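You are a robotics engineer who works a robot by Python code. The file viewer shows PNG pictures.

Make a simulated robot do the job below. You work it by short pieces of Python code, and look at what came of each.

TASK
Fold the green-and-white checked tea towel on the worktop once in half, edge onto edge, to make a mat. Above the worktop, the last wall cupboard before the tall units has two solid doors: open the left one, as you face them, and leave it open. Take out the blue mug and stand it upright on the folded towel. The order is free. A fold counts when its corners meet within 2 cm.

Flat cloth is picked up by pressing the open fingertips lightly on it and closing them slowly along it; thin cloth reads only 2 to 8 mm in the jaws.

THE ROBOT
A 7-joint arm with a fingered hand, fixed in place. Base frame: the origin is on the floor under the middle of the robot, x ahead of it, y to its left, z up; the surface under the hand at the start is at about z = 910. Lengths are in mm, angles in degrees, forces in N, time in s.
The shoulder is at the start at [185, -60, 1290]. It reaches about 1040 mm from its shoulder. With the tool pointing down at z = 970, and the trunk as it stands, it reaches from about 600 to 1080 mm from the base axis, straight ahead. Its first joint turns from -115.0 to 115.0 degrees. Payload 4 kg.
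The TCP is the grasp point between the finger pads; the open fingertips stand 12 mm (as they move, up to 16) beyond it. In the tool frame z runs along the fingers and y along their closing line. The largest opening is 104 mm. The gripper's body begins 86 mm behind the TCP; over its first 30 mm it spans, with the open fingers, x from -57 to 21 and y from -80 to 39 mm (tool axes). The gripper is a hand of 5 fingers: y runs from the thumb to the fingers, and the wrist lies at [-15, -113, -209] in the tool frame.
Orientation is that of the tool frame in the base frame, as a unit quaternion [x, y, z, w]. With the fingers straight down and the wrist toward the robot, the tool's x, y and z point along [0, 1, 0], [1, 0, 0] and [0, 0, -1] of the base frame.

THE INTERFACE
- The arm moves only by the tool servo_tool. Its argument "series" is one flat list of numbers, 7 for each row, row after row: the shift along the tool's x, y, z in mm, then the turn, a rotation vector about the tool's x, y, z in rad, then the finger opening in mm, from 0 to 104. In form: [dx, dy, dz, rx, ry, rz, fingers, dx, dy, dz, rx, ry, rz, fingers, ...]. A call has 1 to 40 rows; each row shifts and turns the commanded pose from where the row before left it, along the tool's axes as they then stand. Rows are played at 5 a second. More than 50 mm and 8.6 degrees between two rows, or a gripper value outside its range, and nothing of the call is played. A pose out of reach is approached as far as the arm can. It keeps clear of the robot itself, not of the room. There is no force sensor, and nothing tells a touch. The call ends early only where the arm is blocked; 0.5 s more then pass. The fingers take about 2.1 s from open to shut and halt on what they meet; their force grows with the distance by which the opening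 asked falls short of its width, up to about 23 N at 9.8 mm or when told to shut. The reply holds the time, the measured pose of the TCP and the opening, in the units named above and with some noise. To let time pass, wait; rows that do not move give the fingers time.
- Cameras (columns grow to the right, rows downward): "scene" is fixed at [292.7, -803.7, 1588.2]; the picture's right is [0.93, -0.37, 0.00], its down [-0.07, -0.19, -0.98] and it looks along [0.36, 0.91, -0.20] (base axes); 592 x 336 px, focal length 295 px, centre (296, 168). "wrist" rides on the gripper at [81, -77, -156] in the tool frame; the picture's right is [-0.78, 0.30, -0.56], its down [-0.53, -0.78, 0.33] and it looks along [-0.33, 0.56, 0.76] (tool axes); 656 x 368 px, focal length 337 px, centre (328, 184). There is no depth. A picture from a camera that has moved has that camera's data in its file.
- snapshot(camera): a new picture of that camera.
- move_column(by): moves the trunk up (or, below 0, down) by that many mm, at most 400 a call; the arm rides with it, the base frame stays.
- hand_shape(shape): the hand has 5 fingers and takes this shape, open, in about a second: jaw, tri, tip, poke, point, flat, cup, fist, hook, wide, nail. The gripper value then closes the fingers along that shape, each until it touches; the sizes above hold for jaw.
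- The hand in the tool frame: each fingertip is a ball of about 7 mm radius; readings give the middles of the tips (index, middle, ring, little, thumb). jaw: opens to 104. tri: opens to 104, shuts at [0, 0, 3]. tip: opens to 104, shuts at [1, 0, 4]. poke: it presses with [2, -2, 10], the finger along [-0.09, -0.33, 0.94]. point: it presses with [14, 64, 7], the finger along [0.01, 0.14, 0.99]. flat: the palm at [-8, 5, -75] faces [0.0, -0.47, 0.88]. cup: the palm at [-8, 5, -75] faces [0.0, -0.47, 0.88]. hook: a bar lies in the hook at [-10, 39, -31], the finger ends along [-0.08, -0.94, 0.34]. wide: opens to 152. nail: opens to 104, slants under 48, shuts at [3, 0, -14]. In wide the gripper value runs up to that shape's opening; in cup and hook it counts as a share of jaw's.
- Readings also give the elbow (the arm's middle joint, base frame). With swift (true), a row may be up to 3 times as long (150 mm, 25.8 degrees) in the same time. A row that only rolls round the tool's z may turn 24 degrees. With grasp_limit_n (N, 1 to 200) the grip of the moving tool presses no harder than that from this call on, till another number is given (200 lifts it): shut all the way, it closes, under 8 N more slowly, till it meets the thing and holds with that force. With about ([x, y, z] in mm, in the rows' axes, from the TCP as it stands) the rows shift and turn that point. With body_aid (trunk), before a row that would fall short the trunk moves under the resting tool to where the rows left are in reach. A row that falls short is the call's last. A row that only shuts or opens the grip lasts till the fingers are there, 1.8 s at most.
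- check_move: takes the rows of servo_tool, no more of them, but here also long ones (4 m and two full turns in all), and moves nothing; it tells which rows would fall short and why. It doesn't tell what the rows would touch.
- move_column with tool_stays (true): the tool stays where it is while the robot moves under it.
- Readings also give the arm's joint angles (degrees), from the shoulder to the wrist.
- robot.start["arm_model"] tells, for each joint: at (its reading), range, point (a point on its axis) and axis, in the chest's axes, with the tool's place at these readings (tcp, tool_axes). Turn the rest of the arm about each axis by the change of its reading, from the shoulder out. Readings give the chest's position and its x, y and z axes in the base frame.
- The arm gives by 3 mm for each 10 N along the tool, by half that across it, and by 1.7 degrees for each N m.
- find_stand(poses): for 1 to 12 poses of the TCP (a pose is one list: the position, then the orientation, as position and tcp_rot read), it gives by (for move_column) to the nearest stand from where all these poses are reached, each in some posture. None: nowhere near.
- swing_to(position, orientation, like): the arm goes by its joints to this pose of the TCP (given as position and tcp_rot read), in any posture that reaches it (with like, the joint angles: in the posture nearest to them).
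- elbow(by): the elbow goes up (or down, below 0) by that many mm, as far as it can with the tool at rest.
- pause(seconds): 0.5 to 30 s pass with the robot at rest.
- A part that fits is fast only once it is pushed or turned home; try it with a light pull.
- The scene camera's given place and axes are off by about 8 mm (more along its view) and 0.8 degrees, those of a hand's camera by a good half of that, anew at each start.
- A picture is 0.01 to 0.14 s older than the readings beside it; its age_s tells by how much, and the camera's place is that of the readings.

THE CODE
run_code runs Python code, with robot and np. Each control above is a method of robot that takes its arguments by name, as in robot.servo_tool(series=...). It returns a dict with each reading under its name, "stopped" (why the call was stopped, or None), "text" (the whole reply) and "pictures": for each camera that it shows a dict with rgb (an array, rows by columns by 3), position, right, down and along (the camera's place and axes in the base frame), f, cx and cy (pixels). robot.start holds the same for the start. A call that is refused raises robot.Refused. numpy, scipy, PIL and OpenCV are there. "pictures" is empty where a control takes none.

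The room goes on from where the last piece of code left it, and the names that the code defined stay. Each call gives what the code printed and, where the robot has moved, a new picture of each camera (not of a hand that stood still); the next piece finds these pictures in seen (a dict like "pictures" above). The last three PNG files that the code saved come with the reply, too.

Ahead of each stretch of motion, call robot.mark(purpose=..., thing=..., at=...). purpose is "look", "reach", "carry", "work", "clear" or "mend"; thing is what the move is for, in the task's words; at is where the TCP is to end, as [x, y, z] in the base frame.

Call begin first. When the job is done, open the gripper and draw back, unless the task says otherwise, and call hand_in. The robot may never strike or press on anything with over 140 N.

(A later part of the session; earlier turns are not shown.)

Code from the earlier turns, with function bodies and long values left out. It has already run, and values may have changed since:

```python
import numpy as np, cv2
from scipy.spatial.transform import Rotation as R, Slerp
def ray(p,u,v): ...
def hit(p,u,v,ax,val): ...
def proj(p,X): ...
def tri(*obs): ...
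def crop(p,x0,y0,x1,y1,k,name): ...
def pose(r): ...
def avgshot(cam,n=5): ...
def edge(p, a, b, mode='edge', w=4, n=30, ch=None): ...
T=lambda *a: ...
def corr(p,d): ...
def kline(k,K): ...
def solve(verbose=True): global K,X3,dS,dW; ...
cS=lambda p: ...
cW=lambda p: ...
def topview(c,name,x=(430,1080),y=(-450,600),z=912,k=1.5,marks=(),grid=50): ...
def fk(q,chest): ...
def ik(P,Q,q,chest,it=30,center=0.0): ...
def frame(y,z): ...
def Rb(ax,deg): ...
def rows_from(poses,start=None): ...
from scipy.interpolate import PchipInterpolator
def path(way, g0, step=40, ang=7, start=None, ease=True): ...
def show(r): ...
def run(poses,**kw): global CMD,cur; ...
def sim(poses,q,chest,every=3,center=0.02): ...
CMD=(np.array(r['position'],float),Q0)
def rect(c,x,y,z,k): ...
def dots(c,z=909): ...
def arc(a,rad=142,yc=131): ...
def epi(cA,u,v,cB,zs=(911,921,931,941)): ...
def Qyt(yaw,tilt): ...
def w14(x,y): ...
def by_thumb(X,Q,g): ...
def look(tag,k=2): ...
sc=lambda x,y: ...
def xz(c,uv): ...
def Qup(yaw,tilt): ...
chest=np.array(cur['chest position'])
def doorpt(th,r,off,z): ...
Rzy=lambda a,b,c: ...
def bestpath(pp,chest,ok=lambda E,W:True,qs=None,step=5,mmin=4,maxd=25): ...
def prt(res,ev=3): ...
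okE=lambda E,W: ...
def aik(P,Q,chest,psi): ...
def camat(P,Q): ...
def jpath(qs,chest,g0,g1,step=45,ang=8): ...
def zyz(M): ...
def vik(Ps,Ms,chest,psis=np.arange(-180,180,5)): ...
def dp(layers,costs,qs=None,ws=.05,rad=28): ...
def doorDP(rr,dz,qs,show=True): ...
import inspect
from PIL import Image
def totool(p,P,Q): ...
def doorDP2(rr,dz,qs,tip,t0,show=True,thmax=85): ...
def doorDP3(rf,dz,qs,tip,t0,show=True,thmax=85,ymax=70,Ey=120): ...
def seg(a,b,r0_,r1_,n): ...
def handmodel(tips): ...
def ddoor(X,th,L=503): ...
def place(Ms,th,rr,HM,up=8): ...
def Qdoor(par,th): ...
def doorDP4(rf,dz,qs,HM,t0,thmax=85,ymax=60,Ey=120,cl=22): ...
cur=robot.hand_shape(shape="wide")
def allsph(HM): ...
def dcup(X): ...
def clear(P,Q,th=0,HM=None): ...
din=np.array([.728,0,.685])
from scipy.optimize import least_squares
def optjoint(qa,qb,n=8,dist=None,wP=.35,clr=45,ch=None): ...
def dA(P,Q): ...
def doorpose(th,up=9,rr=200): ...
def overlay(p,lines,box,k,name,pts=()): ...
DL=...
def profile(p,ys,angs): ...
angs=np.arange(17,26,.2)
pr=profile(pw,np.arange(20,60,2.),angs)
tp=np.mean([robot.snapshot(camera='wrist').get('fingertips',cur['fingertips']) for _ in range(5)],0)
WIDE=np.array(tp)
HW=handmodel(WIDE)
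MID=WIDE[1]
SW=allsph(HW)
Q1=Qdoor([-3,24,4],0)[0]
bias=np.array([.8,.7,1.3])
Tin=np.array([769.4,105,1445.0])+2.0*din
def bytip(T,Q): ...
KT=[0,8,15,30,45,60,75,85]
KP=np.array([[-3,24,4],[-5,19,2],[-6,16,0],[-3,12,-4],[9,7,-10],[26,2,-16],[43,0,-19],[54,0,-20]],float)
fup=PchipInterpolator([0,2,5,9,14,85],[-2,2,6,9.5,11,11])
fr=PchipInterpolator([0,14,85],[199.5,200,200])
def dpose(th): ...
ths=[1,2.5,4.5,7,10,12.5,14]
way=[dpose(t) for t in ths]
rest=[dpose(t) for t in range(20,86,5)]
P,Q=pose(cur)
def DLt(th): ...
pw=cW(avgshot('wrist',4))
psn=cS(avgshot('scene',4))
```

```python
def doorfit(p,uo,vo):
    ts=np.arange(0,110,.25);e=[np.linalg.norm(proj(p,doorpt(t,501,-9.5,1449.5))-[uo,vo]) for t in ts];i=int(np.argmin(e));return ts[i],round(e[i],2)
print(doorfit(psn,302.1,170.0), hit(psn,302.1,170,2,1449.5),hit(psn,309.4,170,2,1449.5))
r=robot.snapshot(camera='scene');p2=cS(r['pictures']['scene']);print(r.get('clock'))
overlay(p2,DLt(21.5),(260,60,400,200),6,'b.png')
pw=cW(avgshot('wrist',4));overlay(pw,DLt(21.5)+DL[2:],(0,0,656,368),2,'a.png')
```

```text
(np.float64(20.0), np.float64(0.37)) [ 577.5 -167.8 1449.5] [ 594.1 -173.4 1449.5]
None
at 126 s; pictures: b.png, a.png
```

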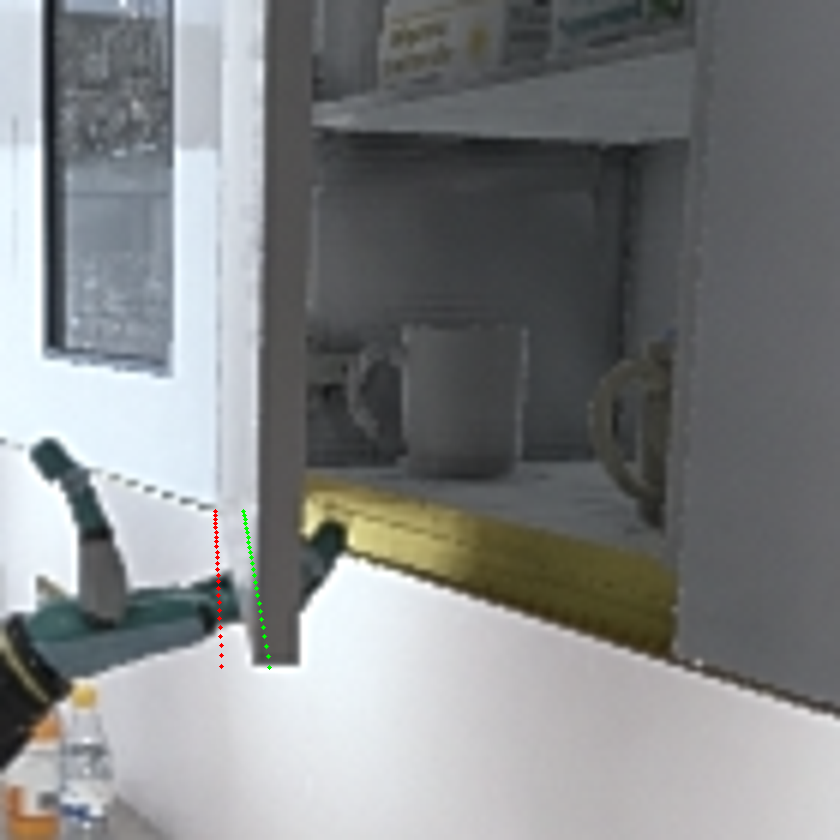

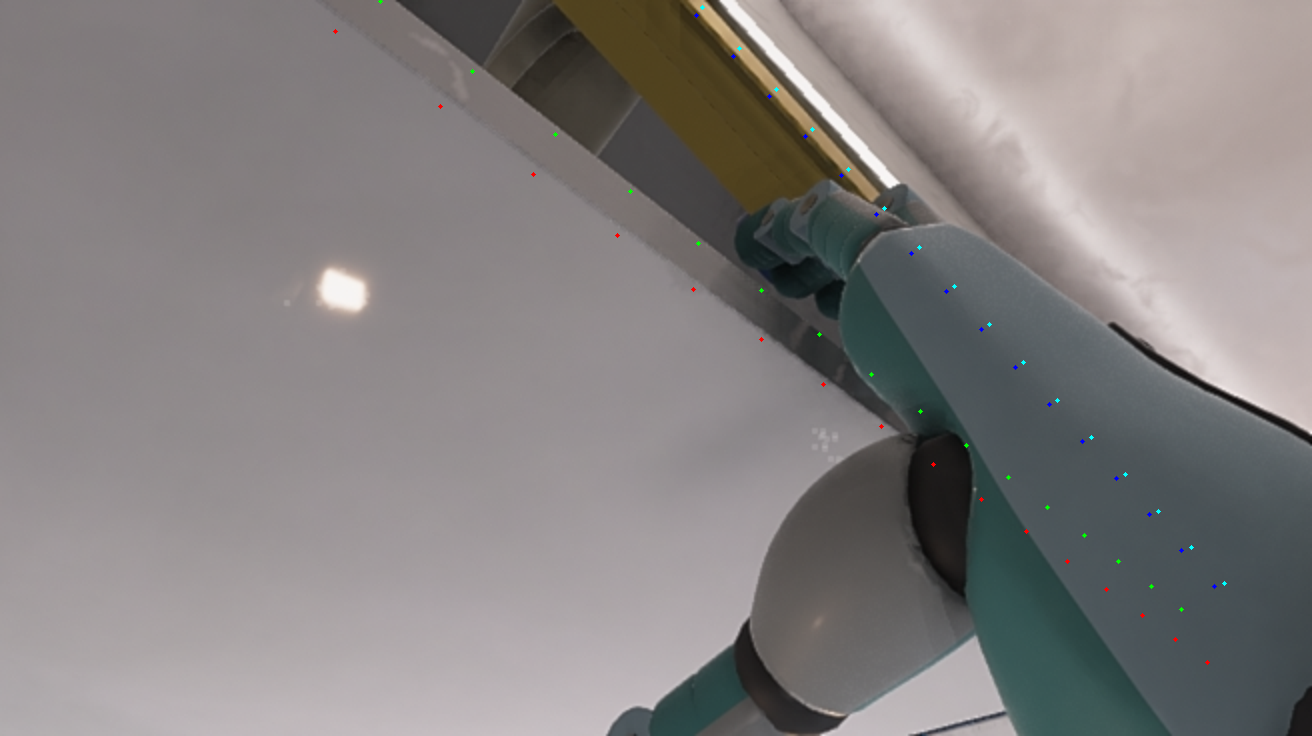

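```python
inc=[2,3,3,3.5,3.5,3.5,3.5,3.5,3.5,3.5,3.5,3.5,3.5,3.5,3.3,3,2.8,2.5,2.2,2,1.7,1.4,1.1,.8,.5]
ths=14+np.cumsum(inc);print(ths.round(1))
way=[dpose(t) for t in ths]
# smooth the small jumps from the changing contact finger
Pw=np.array([w_[0] for w_ in way]);cf=[np.polyfit(ths,Pw[:,k],5) for k in range(3)];Ps_=np.stack([np.polyval(c,ths) for c in cf],1);print(abs(Ps_-Pw).max(0))
way=[(Ps_[i],way[i][1],152) for i in range(len(ths))]
ck=robot.check_move(series=rows_from(way));print(ck['text'])
if ck['text'].startswith('every row'):
    run(way);P,Q=pose(cur);print((P+Q.apply(cur['fingertips'])).round(1))
    psn=cS(avgshot('scene',6));overlay(psn,DLt(85),(120,0,420,240),4,'b.png')
    pw=cW(avgshot('wrist',6));overlay(pw,DLt(85)+DL[2:],(0,0,656,368),2,'a.png')
```

```text
[16.  19.  22.  25.5 29.  32.5 36.  39.5 43.  46.5 50.  53.5 57.  60.5 63.8 66.8 69.6 72.1 74.3 76.3 78.  79.4 80.5 81.3 81.8]
[0.4 0.3 0.2]
every row is in reach
fingertips at the last pose, as now bent (base frame): [[558.0, 229.0, 1461.0], [568.0, 242.0, 1456.0], [576.0, 254.0, 1447.0], [576.0, 267.0, 1422.0], [420.0, 319.0, 1458.0]]
stopped None t 131.0 pos [493.7, 281.3, 1472.5] gap 152.0 
 q [-43.0, -2.4, 26.3, 120.7, 42.2, -102.6, 88.4] elbow [242.2, -33.8, 1416.4] chest [240.6, 0.2, 990.1] 
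 tips [[6.4, 81.8, -14.0], [-11.7, 83.5, -13.3], [-26.9, 83.5, -16.5], [-46.2, 77.1, -36.7], [0.0, -82.6, -15.2]]
 err [-0.8  0.7  0.1] [ 0.  -0.1 -0. ]
[[ 558.   229.6 1461.5]
 [ 568.4  243.5 1456.1]
 [ 575.3  254.8 1447.9]
 [ 575.8  267.8 1422.4]
 [ 420.5  319.8 1458.2]]
at 131 s; pictures: scene, wrist, b.png, a.png
```

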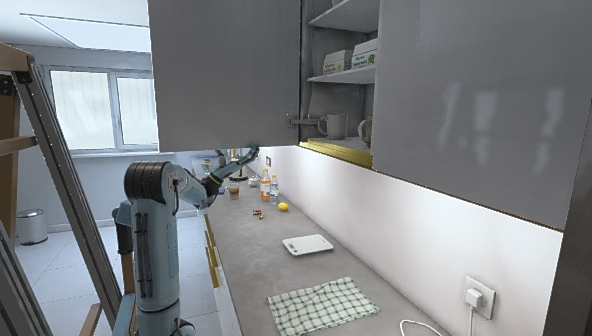

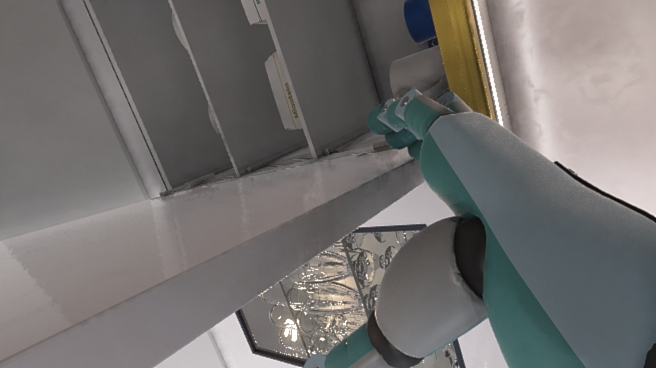

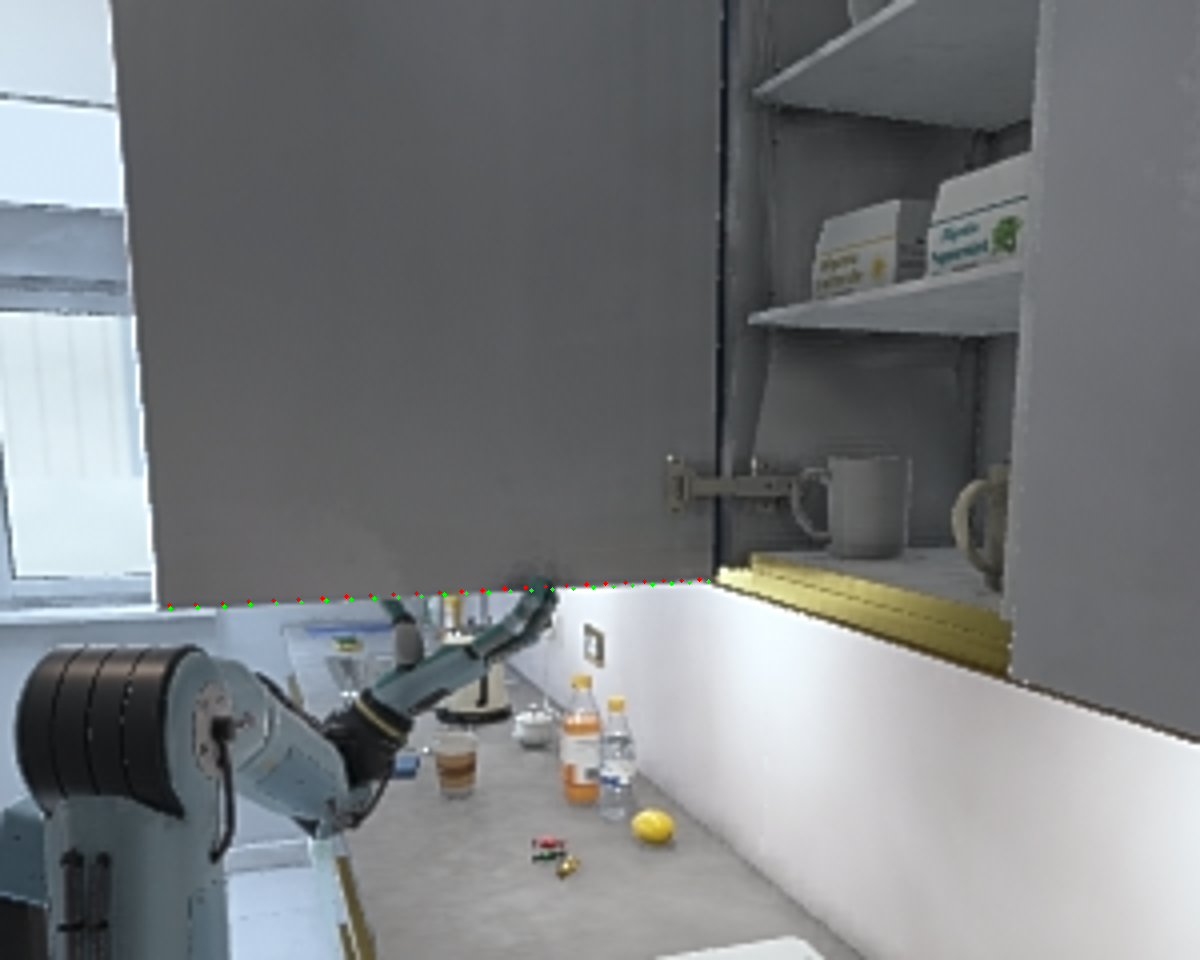

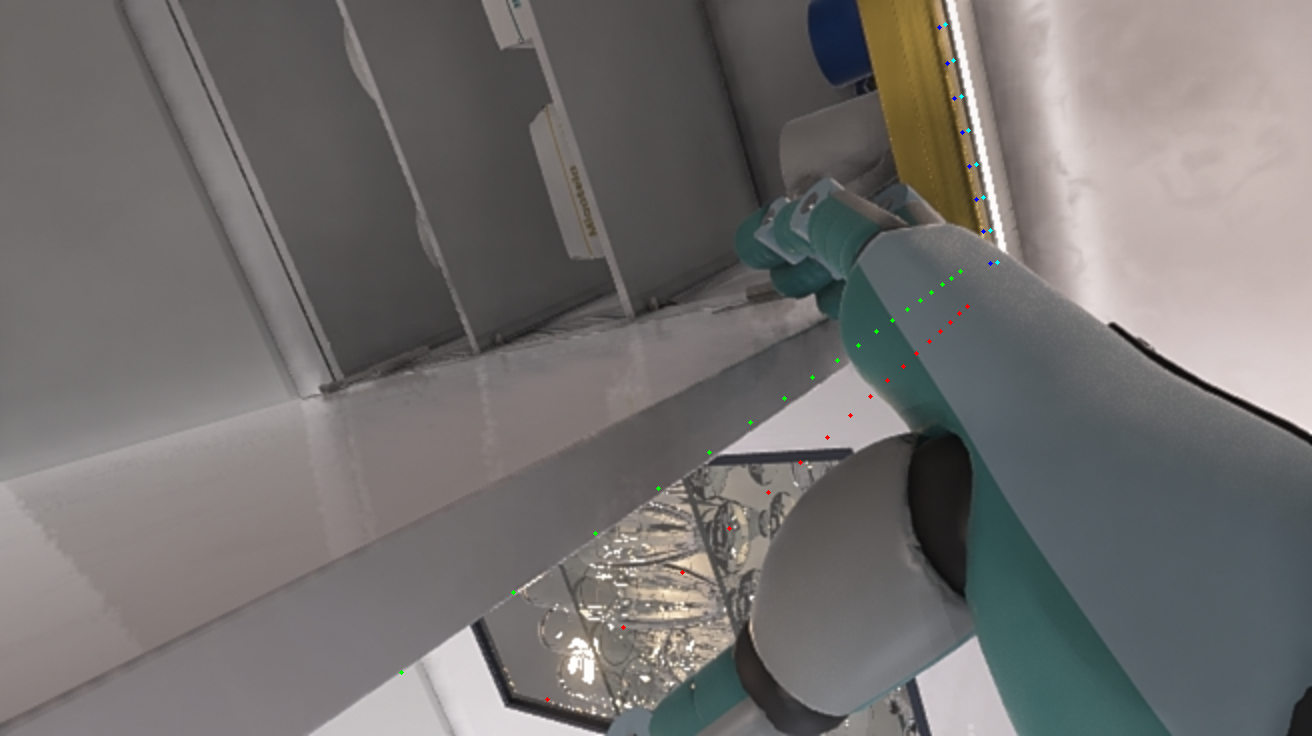

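```python
pwD=cW(avgshot('wrist',10));psD=cS(avgshot('scene',12))
def enh(p,box,k,name,gain=2.0,gam=.8):
    x0,y0,x1,y1=box;a=p['rgb'][y0:y1,x0:x1].astype(float)/255;a=np.clip((a*gain)**gam,0,1)
    Image.fromarray((a*255).astype(np.uint8)).resize(((x1-x0)*k,(y1-y0)*k),Image.BICUBIC).save(name)
enh(pwD,(340,0,480,110),8,'a.png',1.6);enh(psD,(295,70,385,170),10,'b.png',1.6)
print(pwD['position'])
rect_src=inspect.getsource(rect);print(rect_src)
```

```text
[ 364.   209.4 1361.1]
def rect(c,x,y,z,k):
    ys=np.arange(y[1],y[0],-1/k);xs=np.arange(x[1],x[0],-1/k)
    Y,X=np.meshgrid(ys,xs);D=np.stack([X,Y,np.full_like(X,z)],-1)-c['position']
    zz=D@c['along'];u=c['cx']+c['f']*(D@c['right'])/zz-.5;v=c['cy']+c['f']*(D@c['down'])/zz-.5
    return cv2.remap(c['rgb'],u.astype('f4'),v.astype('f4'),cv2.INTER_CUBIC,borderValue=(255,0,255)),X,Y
at 131 s; pictures: a.png, b.png
```

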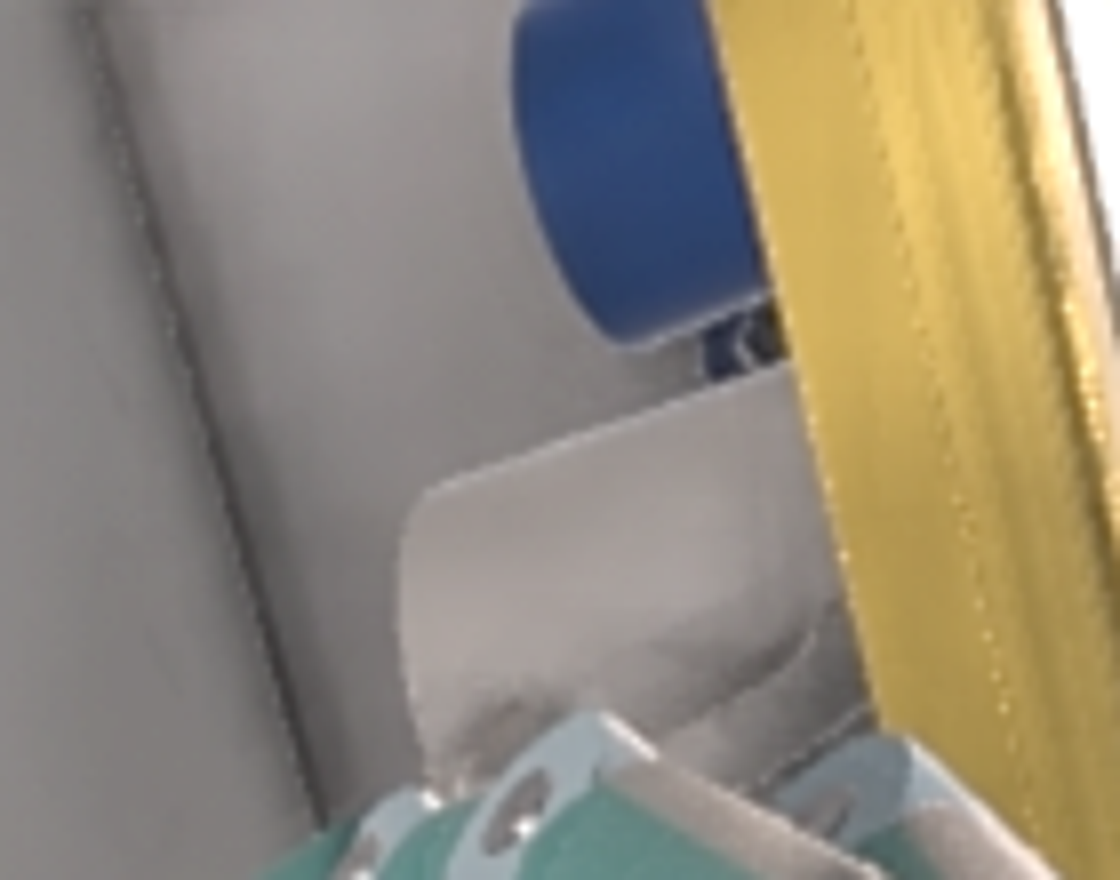

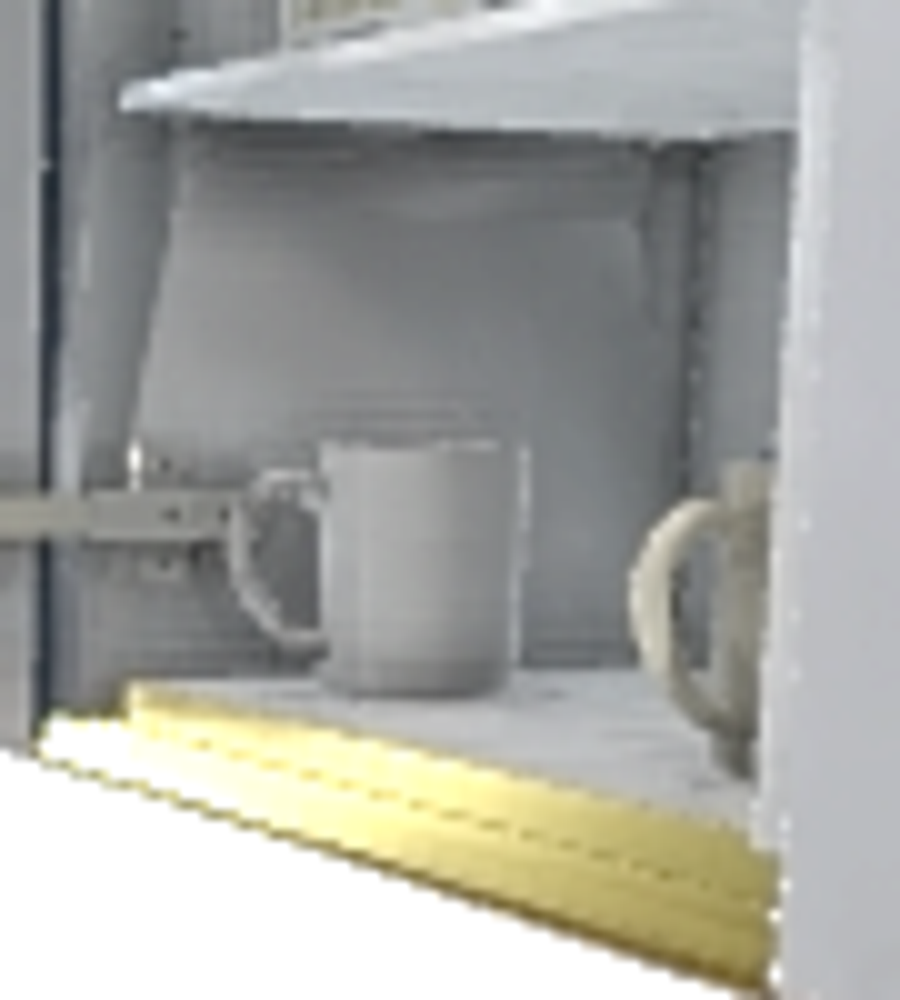

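```python
def azel(p,u,v):
    o,d=ray(p,u,v);return round(np.degrees(np.arctan2(d[1],d[0])),2),round(np.degrees(np.arcsin(d[2])),2)
S=lambda X,Y:(295+X/10,70+Y/10);Wc=lambda X,Y:(340+X/8,Y/8)
print('rail top, scene',[hit(psD,*S(*a),0,791).round(1) for a in ((135,684),(450,757),(760,838))])
print('rail top, wrist',[hit(pwD,*Wc(*a),0,791).round(1) for a in ((705,0),(790,360),(878,725))])
print('shelf front scene',[hit(psD,*S(*a),0,795).round(1) for a in ((122,110),(600,20))])
print('shelf wrist',[hit(pwD,u/2,v/2,0,795).round(1) for u,v in ((533,30),(633,315))], [hit(pwD,u/2,v/2,0,795).round(1) for u,v in ((524,30),(624,315))])
print('back corner',hit(psD,*S(692,668),1,280).round(),hit(psD,*S(700,140),1,280).round())
print('white scene L,R',azel(psD,*S(322,600)),azel(psD,*S(524,600)),'top',azel(psD,*S(425,443)),'bot',azel(psD,*S(425,697)),psD['position'])
print('white wrist R',azel(pwD,*Wc(425,495)),azel(pwD,*Wc(790,360)),'top',azel(pwD,*Wc(398,580)),azel(pwD,*Wc(410,700)))
print('blue L',azel(pwD,*Wc(625,350)),azel(pwD,*Wc(772,290)),'top',[azel(pwD,*Wc(*a)) for a in ((600,332),(570,280),(530,170),(512,60),(520,12),(540,0))])
print('blue handle',azel(pwD,*Wc(700,360)),azel(pwD,*Wc(740,355)))
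print('beige bottom',hit(psD,*S(750,775),2,1479).round(),azel(psD,*S(750,775)),azel(psD,*S(750,462)),azel(psD,*S(632,600)),azel(psD,*S(718,600)))
print('white bottom',hit(psD,*S(425,697),2,1479).round())
```

```text
rail top, scene [array([ 791. ,  269.2, 1475. ]), array([ 791. ,   22.9, 1476.4]), array([ 791. , -142.6, 1474.8])]
rail top, wrist [array([ 791. ,  129. , 1480.2]), array([ 791. ,  179.4, 1480.4]), array([ 791. ,  233.5, 1480.3])]
shelf front scene [array([ 795. ,  301.9, 1697.4]), array([ 795. ,  -36.9, 1697.8])]
shelf wrist [array([ 795. ,   46.4, 1716. ]), array([ 795.,  277., 1712.])] [array([ 795. ,   42.8, 1724.4]), array([ 795. ,  275.3, 1721.2])]
back corner [1062.  280. 1473.] [1050.  280. 1695.]
white scene L,R (np.float64(62.02), np.float64(-4.23)) (np.float64(58.2), np.float64(-4.14)) top (np.float64(60.18), np.float64(-1.24)) bot (np.float64(59.99), np.float64(-6.02)) [ 304.9 -801.2 1596.4]
white wrist R (np.float64(-4.12), np.float64(22.61)) (np.float64(-4.01), np.float64(15.57)) top (np.float64(-2.66), np.float64(23.56)) (np.float64(-0.17), np.float64(23.98))
blue L (np.float64(-5.34), np.float64(18.33)) (np.float64(-5.36), np.float64(15.56)) top [(np.float64(-5.85), np.float64(18.67)), (np.float64(-6.99), np.float64(18.92)), (np.float64(-9.21), np.float64(19.03)), (np.float64(-11.19), np.float64(18.75)), (np.float64(-11.91), np.float64(18.36)), (np.float64(-11.94), np.float64(17.98))]
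blue handle (np.float64(-4.63), np.float64(17.09)) (np.float64(-4.44), np.float64(16.39))
beige bottom [ 847.  -59. 1479.] (np.float64(53.83), np.float64(-7.28)) (np.float64(54.19), np.float64(-1.49)) (np.float64(56.19), np.float64(-4.09)) (np.float64(54.61), np.float64(-4.04))
white bottom [ 861.  162. 1479.]
at 131 s; pictures: none, as the robot has not moved
```

```python
THD=82.
def dbox(X,lo,hi): return np.linalg.norm(np.maximum(0,np.maximum(np.array(lo)-X,X-np.array(hi))),axis=-1)
def dcyl(X,c,r,z0,z1): return np.hypot(np.maximum(0,np.linalg.norm(X[...,:2]-c,axis=-1)-r),np.maximum(0,np.maximum(z0-X[...,2],X[...,2]-z1)))
OB=dict(door=lambda X:ddoor(X,THD),rdoor=lambda X:dbox(X,[746,-700,1449],[765,-205,2200]),floor=lambda X:dbox(X,[778,-700,1435],[1060,2000,1478]),
 shelf=lambda X:dbox(X,[768,-700,1692],[1060,300,2200]),left=lambda X:dbox(X,[746,280,1449],[1060,2000,2200]),back=lambda X:np.maximum(0,1050-X[...,0]),
 white=lambda X:np.minimum(dcyl(X,[887,211],40,1478,1572),dcyl(X,[840,235],18,1478,1572)),beige=lambda X:np.minimum(dcyl(X,[880,-55],45,1478,1572),dcyl(X,[835,-25],22,1478,1572)),
 top=lambda X:dbox(X,[456,-700,0],[1060,2000,912]))
def dall(P,Q,S,skip=()):
    X=P+Q.apply(S[:,:3]);return {k:round(float((f(X)-S[:,3]).min())) for k,f in OB.items() if k not in skip}
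def Qside(psi,pitch=0,roll=0): return Rb('y',pitch)*Rb('x',roll)*Rb('z',psi)*frame([0,-1,0],[1,0,0])
print(Qside(0).as_matrix())
qn=np.array(cur['joint angles'])
def sols(P,Q,ch,qr,n=3):
    L=[s_ for ps in np.arange(-180,180,2.) for s_ in aik(np.array(P,float),Q,ch,ps) if s_[1]>4]
    L.sort(key=lambda s_:np.sum((s_[0]-qr)**2)+3*max(0,20-s_[1])**2);return L[:n]
for nm,P,Q in (('pre',[700,100,1550],Qside(25,4)),('grasp',[1010,113,1546],Qside(25,4)),('out',[690,100,1560],Qside(25,4)),('low',[700,80,1350],Qside(25,4)),('place',[830,15,985],Qside(25,4)),('place2',[780,10,985],Qside(25,4))):
    for dz in (0,200):
        L=sols(P,Q,chest+[-.179*dz,0,dz],np.array([-20,10,0,90,0,0,0.]),1)
        print(nm,dz,[(s_[0].round().tolist(),round(s_[1]),s_[2].round().tolist(),s_[3].round().tolist()) for s_ in L])
```

```text
[[ 0.  0.  1.]
 [ 0. -1.  0.]
 [ 1.  0.  0.]]
pre 0 [([45.0, 36.0, 137.0, 89.0, 63.0, -99.0, -27.0], 10, [419.0, -202.0, 1350.0], [462.0, 114.0, 1552.0])]
pre 200 [([-23.0, -14.0, 9.0, 119.0, 82.0, -44.0, 17.0], 4, [143.0, -80.0, 1611.0], [462.0, 114.0, 1552.0])]
grasp 0 [([-3.0, 35.0, 52.0, 31.0, 90.0, -55.0, -45.0], 29, [503.0, -13.0, 1322.0], [772.0, 127.0, 1548.0])]
grasp 200 [([-10.0, 26.0, 13.0, 72.0, 81.0, -34.0, 6.0], 44, [421.0, -12.0, 1554.0], [772.0, 127.0, 1548.0])]
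out 0 [([44.0, 36.0, 139.0, 88.0, 63.0, -100.0, -29.0], 8, [420.0, -198.0, 1351.0], [452.0, 114.0, 1562.0])]
out 200 [([57.0, 39.0, 129.0, 119.0, 64.0, -92.0, 0.0], 18, [366.0, -253.0, 1534.0], [452.0, 114.0, 1562.0])]
low 0 [([58.0, 44.0, 134.0, 123.0, 64.0, -97.0, -1.0], 13, [411.0, -278.0, 1314.0], [462.0, 94.0, 1352.0])]
low 200 [([-36.0, -1.0, -5.0, 142.0, 53.0, -59.0, 58.0], 5, [230.0, -46.0, 1615.0], [462.0, 94.0, 1352.0])]
place 0 [([-7.0, 29.0, 9.0, 138.0, 27.0, -76.0, 79.0], 9, [477.0, -26.0, 1343.0], [592.0, 29.0, 987.0])]
place 200 [([2.0, 62.0, 16.0, 124.0, 18.0, -96.0, 77.0], 19, [598.0, -63.0, 1353.0], [592.0, 29.0, 987.0])]
place2 0 []
place2 200 [([1.0, 62.0, 15.0, 132.0, 19.0, -103.0, 81.0], 12, [598.0, -55.0, 1352.0], [542.0, 24.0, 987.0])]
at 131 s; pictures: none, as the robot has not moved
```

```python
Pc,Qc=CMD;nd=np.array([np.cos(np.radians(THD)),-np.sin(np.radians(THD)),0])
QG=Qside(25,4);PA=np.array([705,100,1300.])
P1=Pc+[2,0,-34]+5*nd
q1=sols(P1,Qc,chest,qn,1)[0][0];qA=sols(PA,QG,chest,q1,1)[0][0];print(qn,q1.round(),qA.round())
def dB(P,Q): return min(float((f(P+Q.apply(SW[:,:3]))-SW[:,3]).min()) for f in (OB['door'],OB['floor']))
qs=optjoint(q1,qA,6,dB,clr=30)
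pp,qq=jpath([qn]+list(qs),chest,152,116,step=40,ang=7.5)
pp[-1]=(PA,QG,116)
pp=[(Pc+[0,0,-10]+2*nd,Qc,152)]+pp
for (P,Q,g) in pp: print(P.round(),round(g),dall(P,Q,SW,skip=('shelf','white','beige','back','left','top')))
print(robot.check_move(series=rows_from(pp))['text'])
print('after lift',dall(PA+[0,0,250],QG,SW))
```

```text
[ -43.    -2.4   26.3  120.7   42.2 -102.6   88.4] [   5.   -1.   73.  125.   43. -106.   93.] [ 58.  40. 128. 128.  64. -94.   9.]
[ 495.  279. 1462.] 152 {'door': 8, 'rdoor': 464, 'floor': 195}
[ 489.  284. 1455.] 146 {'door': 7, 'rdoor': 473, 'floor': 199}
[ 507.  271. 1433.] 138 {'door': 39, 'rdoor': 452, 'floor': 187}
[ 525.  263. 1423.] 137 {'door': 52, 'rdoor': 434, 'floor': 176}
[ 544.  254. 1412.] 135 {'door': 54, 'rdoor': 417, 'floor': 168}
[ 564.  244. 1401.] 134 {'door': 57, 'rdoor': 401, 'floor': 161}
[ 583.  233. 1390.] 132 {'door': 62, 'rdoor': 384, 'floor': 156}
[ 602.  220. 1378.] 130 {'door': 70, 'rdoor': 368, 'floor': 153}
[ 620.  205. 1367.] 128 {'door': 75, 'rdoor': 351, 'floor': 149}
[ 637.  189. 1355.] 126 {'door': 69, 'rdoor': 334, 'floor': 144}
[ 654.  172. 1343.] 124 {'door': 67, 'rdoor': 317, 'floor': 137}
[ 670.  154. 1331.] 122 {'door': 72, 'rdoor': 300, 'floor': 133}
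[ 685.  134. 1319.] 120 {'door': 85, 'rdoor': 284, 'floor': 130}
[ 699.  112. 1307.] 117 {'door': 107, 'rdoor': 268, 'floor': 131}
[ 705.  100. 1300.] 116 {'door': 122, 'rdoor': 261, 'floor': 133}
every row is in reach
fingertips at the last pose, as now bent (base frame): [[727.0, 20.0, 1304.0], [727.0, 19.0, 1287.0], [722.0, 18.0, 1272.0], [701.0, 14.0, 1254.0], [656.0, 169.0, 1303.0]]
after lift {'door': 82, 'rdoor': 217, 'floor': 63, 'shelf': 137, 'left': 134, 'back': 316, 'white': 168, 'beige': 88, 'top': 585}
at 131 s; pictures: scene, wrist
```

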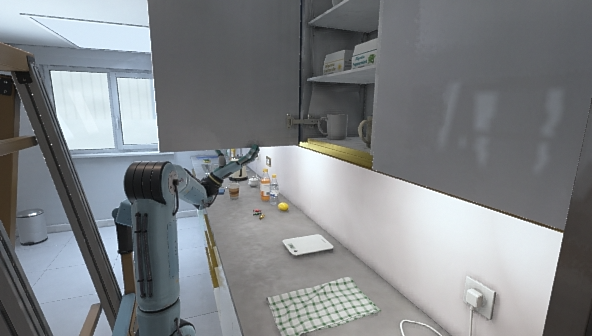

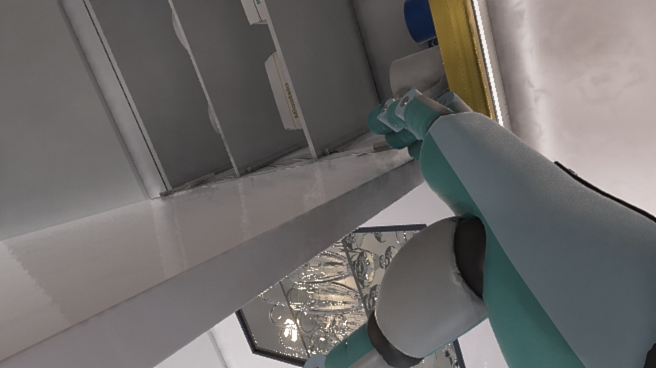

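```python
sl=Slerp([0,1],R.concatenate([Qc,QG]))
pp=[(Pc+[0,0,-10]+2*nd,Qc,152)]+path([(Pc+[6,-6,-42],sl(.06),152),(PA,QG,116)],152,step=40,ang=7.5,start=(Pc+[0,0,-10]+2*nd,Qc))
for (P,Q,g) in pp: print(P.round(),round(g),dall(P,Q,SW,skip=('shelf','white','beige','back','left','top','rdoor')))
ck=robot.check_move(series=rows_from(pp));print(ck['text'])
if ck['text'].startswith('every row') and min(dall(P,Q,SW)['door'] for P,Q,g in pp)>=5:
    robot.mark(purpose="clear",thing="left cupboard door",at=[float(x) for x in PA])
    run(pp)
```

```text
[ 495.  279. 1462.] 152 {'door': 8, 'floor': 195}
[ 498.  277. 1443.] 152 {'door': 26, 'floor': 194}
[ 507.  270. 1416.] 150 {'door': 57, 'floor': 194}
[ 518.  261. 1395.] 146 {'door': 65, 'floor': 196}
[ 532.  250. 1375.] 143 {'door': 74, 'floor': 197}
[ 548.  237. 1358.] 139 {'door': 85, 'floor': 196}
[ 565.  222. 1342.] 135 {'door': 97, 'floor': 192}
[ 586.  205. 1329.] 132 {'door': 100, 'floor': 186}
[ 608.  185. 1318.] 128 {'door': 100, 'floor': 177}
[ 633.  163. 1309.] 125 {'door': 102, 'floor': 167}
[ 661.  139. 1303.] 121 {'door': 107, 'floor': 154}
[ 690.  113. 1300.] 118 {'door': 116, 'floor': 140}
[ 705.  100. 1300.] 116 {'door': 122, 'floor': 133}
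every row is in reach
fingertips at the last pose, as now bent (base frame): [[727.0, 20.0, 1304.0], [727.0, 19.0, 1287.0], [722.0, 18.0, 1271.0], [700.0, 15.0, 1254.0], [656.0, 169.0, 1303.0]]
stopped None t 134.2 pos [705.7, 101.3, 1299.2] gap 115.7 
 q [-32.6, -15.9, 4.1, 128.4, 76.5, -50.0, 25.7] elbow [173.2, -97.5, 1407.1] chest [240.6, -0.1, 990.0] 
 tips [[6.3, 65.0, -0.9], [-10.8, 65.0, -0.1], [-27.5, 65.8, -3.0], [-43.0, 64.0, -22.7], [0.3, -64.9, -1.2]]
 err [ 0.7  1.3 -0.8] [ 0.1 -0.2  0.1]
at 134 s; pictures: scene, wrist
```

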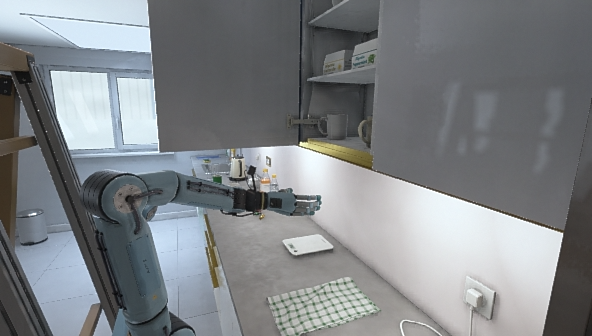

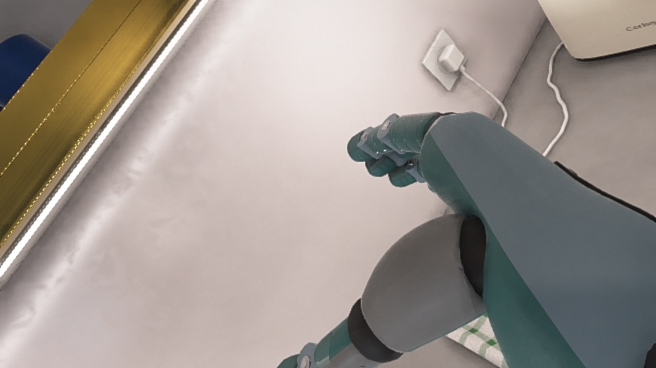

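```python
pwA=cW(avgshot('wrist',8));psA=cS(avgshot('scene',8));PQA=pose(cur)
robot.mark(purpose="reach",thing="blue mug",at=[705,100,1550])
cur=robot.move_column(by=250);CMD=pose(cur);show(cur);chest=np.array(cur['chest position'],float)
pwB=cW(avgshot('wrist',10));psB=cS(avgshot('scene',12));PQB=pose(cur)
enh(pwB,(0,0,656,368),2,'a.png',1.3);enh(psB,(200,60,390,180),6,'b.png',1.3)
```

```text
stopped None t 137.6 pos [704.0, 100.1, 1548.3] gap 114.7 
 q [-21.0, -10.7, 10.1, 124.1, 72.6, -45.1, 29.2] elbow [154.0, -70.2, 1662.8] chest [195.3, -0.6, 1239.3] 
 tips [[6.4, 65.1, 0.5], [-11.2, 65.2, 0.7], [-27.5, 65.8, -3.0], [-43.0, 64.0, -22.7], [0.4, -63.7, -2.4]]
 err [0. 0. 0.] [0. 0. 0.]
at 138 s; pictures: scene, wrist, a.png, b.png
```

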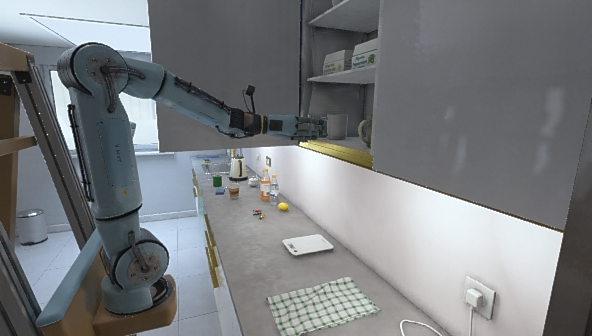

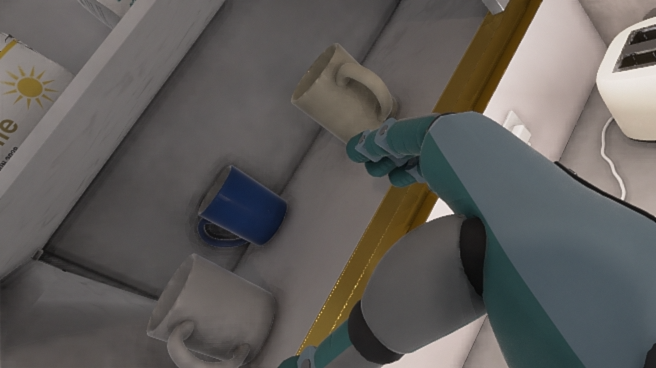

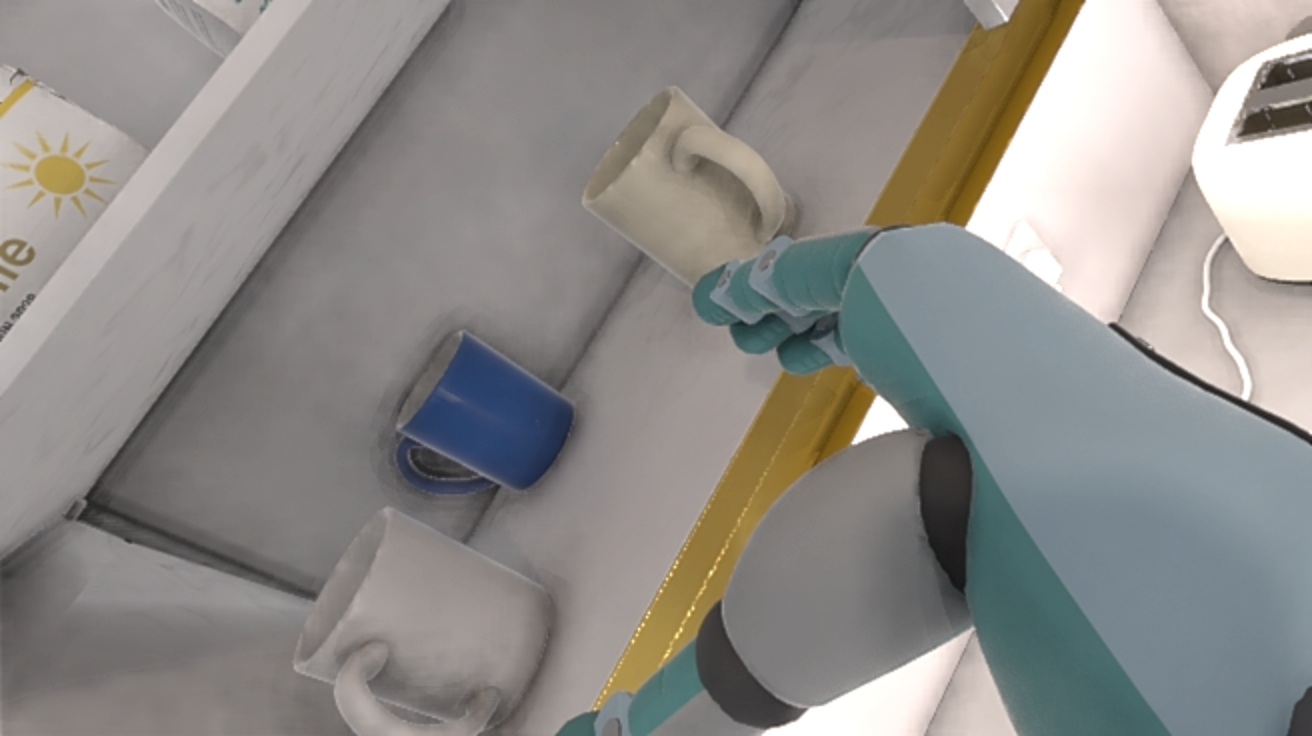

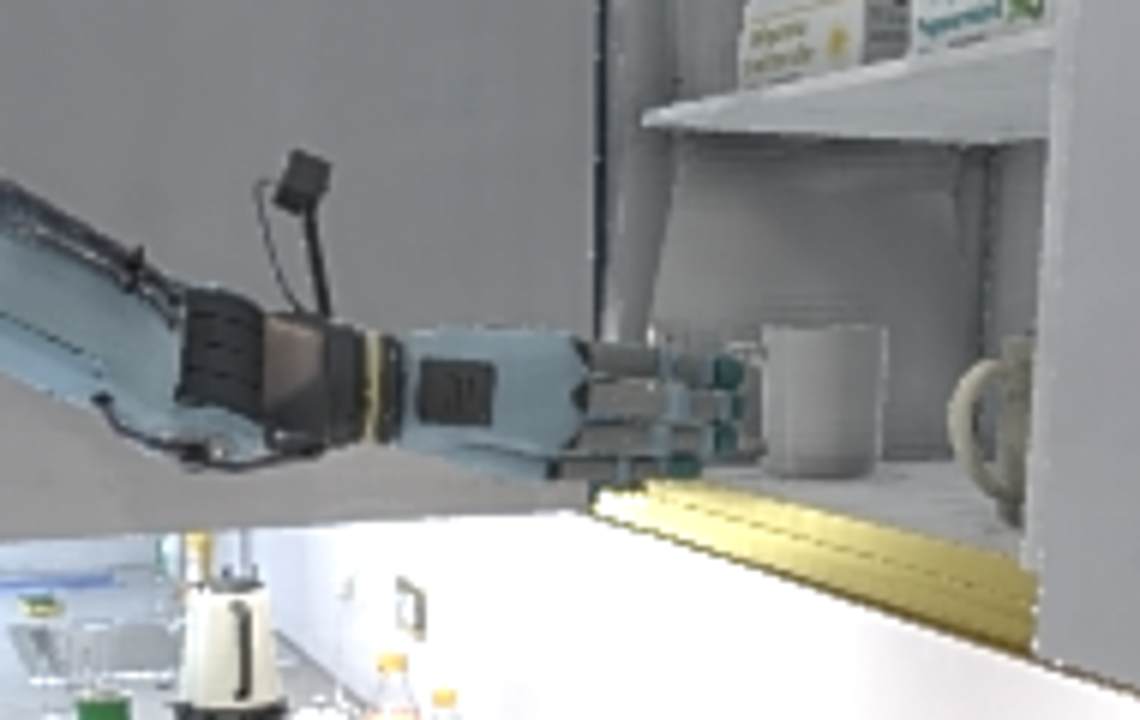

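```python
enh(pwB,(180,150,310,260),9,'a.png',1.6)
B2=lambda X,Y:(X/2,Y/2);S6=lambda X,Y:(200+X/6,60+Y/6)
P,Q=PQB;print('cam',pwB['position'])
print('cam top',hit(psB,*S6(300,149),1,pwB['position'][1]).round(),'wrist bottom',hit(psB,*S6(200,468),1,114).round(),'wrist housing',hit(psB,*S6(170,455),1,114).round(),'top',hit(psB,*S6(205,287),1,114).round())
print('flange',hit(psB,*S6(378,330),1,100).round(),hit(psB,*S6(378,445),1,100).round(),'little',hit(psB,*S6(680,478),1,15).round(),hit(psB,*S6(540,478),1,20).round(), 'little tip z',(P+Q.apply(cur['fingertips'][3])).round())
print('floor front',[hit(pwB,*B2(*a),2,1478).round().tolist() for a in ((975,28),(868,222),(780,378),(597,705))])
print('floor back',[hit(pwB,*B2(*a),2,1478).round().tolist() for a in ((800,3),(722,125),(642,255),(565,382),(470,535))])
print('shelf bottom front',[hit(pwB,*B2(*a),0,769).round().tolist() for a in ((311,0),(150,210),(0,395))])
print('shelf top front',[hit(pwB,*B2(*a),0,769).round().tolist() for a in ((272,0),(150,153),(0,345))])
print('shelf back',[hit(pwB,*B2(*a),2,1692).round().tolist() for a in ((450,0),(270,245),(90,495))])
print('shelf back @1050',[hit(pwB,*B2(*a),0,1050).round().tolist() for a in ((450,0),(270,245),(90,495))])
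print('right door corner',hit(pwB,*B2(985,28),2,1449).round())
```

```text
cam [ 544.7  104.  1642.3]
cam top [ 519.  104. 1660.] wrist bottom [ 466.  114. 1501.] wrist housing [ 452.  114. 1508.] top [ 472.  114. 1592.]
flange [ 558.  100. 1571.] [ 557.  100. 1512.] little [ 692.   15. 1500.] [ 617.   20. 1501.] little tip z [ 708.   33. 1505.]
floor front [[796.0, -178.0, 1478.0], [795.0, -58.0, 1478.0], [795.0, 29.0, 1478.0], [795.0, 188.0, 1478.0]]
floor back [[1065.0, -342.0, 1478.0], [1070.0, -204.0, 1478.0], [1067.0, -64.0, 1478.0], [1063.0, 61.0, 1478.0], [1062.0, 199.0, 1478.0]]
shelf bottom front [[769.0, 33.0, 1696.0], [769.0, 107.0, 1696.0], [769.0, 166.0, 1696.0]]
shelf top front [[769.0, 40.0, 1703.0], [769.0, 94.0, 1703.0], [769.0, 155.0, 1703.0]]
shelf back [[976.0, -86.0, 1692.0], [979.0, 93.0, 1692.0], [993.0, 255.0, 1692.0]]
shelf back @1050 [[1050.0, -119.0, 1700.0], [1050.0, 91.0, 1700.0], [1050.0, 274.0, 1698.0]]
right door corner [ 831. -224. 1449.]
at 138 s; pictures: a.png
```

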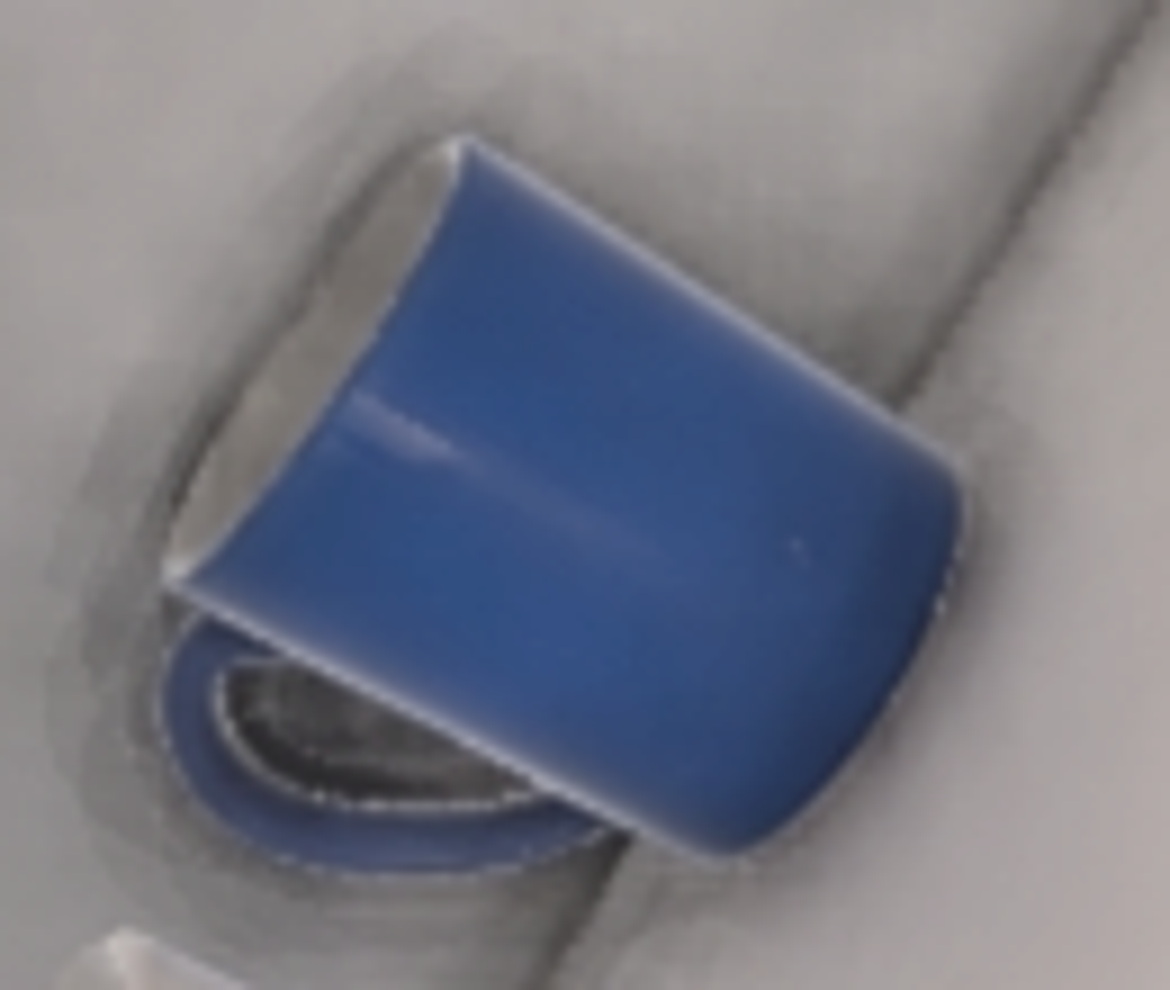

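```python
def fitcyl(obs,x0,z0=None):
    # obs: (pic,kind,u,v); kind side / top / bot ; params cx,cy,r,z1,z0
    def res(x):
        out=[]
        for p,k,u,v in obs:
            o,d=ray(p,u,v)
            if k=='side':
                e=d[:2]/np.linalg.norm(d[:2]);w_=x[:2]-o[:2];out.append(abs(e[0]*w_[1]-e[1]*w_[0])-x[2])
            else:
                a=np.radians(np.arange(0,360,.5));rr=x[2]-(1.5 if k=='bot' else 0)
                C=np.c_[x[0]+rr*np.cos(a),x[1]+rr*np.sin(a),np.full(len(a),x[3] if k=='top' else x[4])]-o
                out.append(np.linalg.norm(np.cross(C,d),axis=1).min())
        if z0: out.append((x[4]-z0)*.7)
        return out
    o=least_squares(res,x0,diff_step=1e-4);return o.x,np.round(o.fun,1)
C9=lambda X,Y:(180+X/9,150+Y/9)
obsB=[(pwB,'side',*C9(*a)) for a in ((500,158),(700,290),(900,425),(200,605),(450,738),(660,843))]+[(pwB,'top',*C9(*a)) for a in ((455,195),(400,295),(310,420),(230,540),(380,190),(290,320),(200,470))]+[(pwB,'bot',*C9(*a)) for a in ((965,520),(940,620),(870,730),(780,830))]
obsD=[(pwD,'side',*Wc(*a)) for a in ((650,343),(772,292))]+[(pwD,'top',*Wc(*a)) for a in ((600,332),(570,280),(530,170),(512,60))]
print(fitcyl(obsB,[995,110,37,1570,1480],1480))
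mb,rs=fitcyl(obsB+obsD,[995,110,37,1570,1480],1480);print(mb,rs)
print(fitcyl(obsB+obsD,[995,110,37,1570,1480]))
obsW=[(pwB,'side',*B2(*a)) for a in ((400,511),(540,585),(305,675))]+[(pwB,'bot',*B2(*a)) for a in ((553,620),(535,675),(505,712))]+[(pwB,'top',*B2(*a)) for a in ((385,535),(365,585),(325,645),(340,565))]+[(pwD,'side',*Wc(*a)) for a in ((425,495),(790,360))]+[(pwD,'top',*Wc(398,580))]
print('white',fitcyl(obsW,[887,211,39,1571,1480],1480))
obsE=[(pwB,'side',*B2(*a)) for a in ((685,92),(715,122),(590,212),(690,285))]+[(pwB,'top',*B2(*a)) for a in ((668,110),(635,160),(600,195),(625,130))]+[(pwB,'bot',*B2(795,215))]
print('beige',fitcyl(obsE,[880,-55,40,1571,1480],1480))
for nm,a in (('outer',(400,877)),('outer2',(260,850)),('top',(160,700))): print('handle',nm,azel(pwB,*C9(*a)),[hit(pwB,*C9(*a),0,x).round().tolist() for x in (990,1010,1030)])
print('handle D',azel(pwD,*Wc(700,360)),[hit(pwD,*Wc(700,360),0,x).round().tolist() for x in (990,1010,1030)])
print('beige handle',[hit(pwB,*B2(770,190),2,z).round().tolist() for z in (1510,1525,1540)])
```

```text
(array([1020.1,  112.1,   39.2, 1574.1, 1480. ]), array([ 0.6, -0.1, -1.2,  0.7,  0.3, -0.9,  0.9,  0.4,  0.8,  0.8,  1.1,  0.2,  0.1,  0.1,  0.9,  0.3,  0.7, -0. ]))
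[1013.2  111.7   38.2 1575.  1481.9] [ 0.6 -0.  -1.1  1.4  1.  -0.2  0.9  0.4  0.7  0.9  1.2  0.3  0.2  0.3  0.6  0.5  0.8 -0.8 -1.2  0.1  0.5  0.4  0.6  1.3]
(array([1012.6,  111.7,   38.2, 1575. , 1482.4]), array([ 0.6, -0. , -1.1,  1.4,  1. , -0.2,  0.8,  0.3,  0.8,  0.8,  1.3,  0.4,  0.3,  0.1,  0.8,  0.3,  0.5, -0.7, -1.1,  0. ,  0.7,  0.6,  0.4]))
white (array([ 884.1,  211.4,   38.8, 1574.3, 1482.2]), array([ 1. , -1.4,  0.9,  0.9,  0.2,  2.4,  0.7,  0.5,  0. ,  0.7,  0.6, -0.4,  0.7,  1.5]))
beige (array([ 892.4,  -52.3,   39.9, 1573.1, 1480.2]), array([ 0.4, -0.3,  1.4, -1.1,  0.3,  0.2,  0.6,  0.6,  0.1,  0.1]))
handle outer (np.float64(8.33), np.float64(-14.33)) [[990.0, 169.0, 1527.0], [1010.0, 172.0, 1522.0], [1030.0, 175.0, 1517.0]]
handle outer2 (np.float64(9.03), np.float64(-12.0)) [[990.0, 175.0, 1547.0], [1010.0, 178.0, 1542.0], [1030.0, 181.0, 1538.0]]
handle top (np.float64(7.54), np.float64(-9.2)) [[990.0, 163.0, 1570.0], [1010.0, 166.0, 1566.0], [1030.0, 168.0, 1563.0]]
handle D (np.float64(-4.63), np.float64(17.09)) [[990.0, 159.0, 1554.0], [1010.0, 157.0, 1560.0], [1030.0, 155.0, 1567.0]]
beige handle [[839.0, -60.0, 1510.0], [806.0, -42.0, 1525.0], [772.0, -23.0, 1540.0]]
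at 138 s; pictures: none, as the robot has not moved
```

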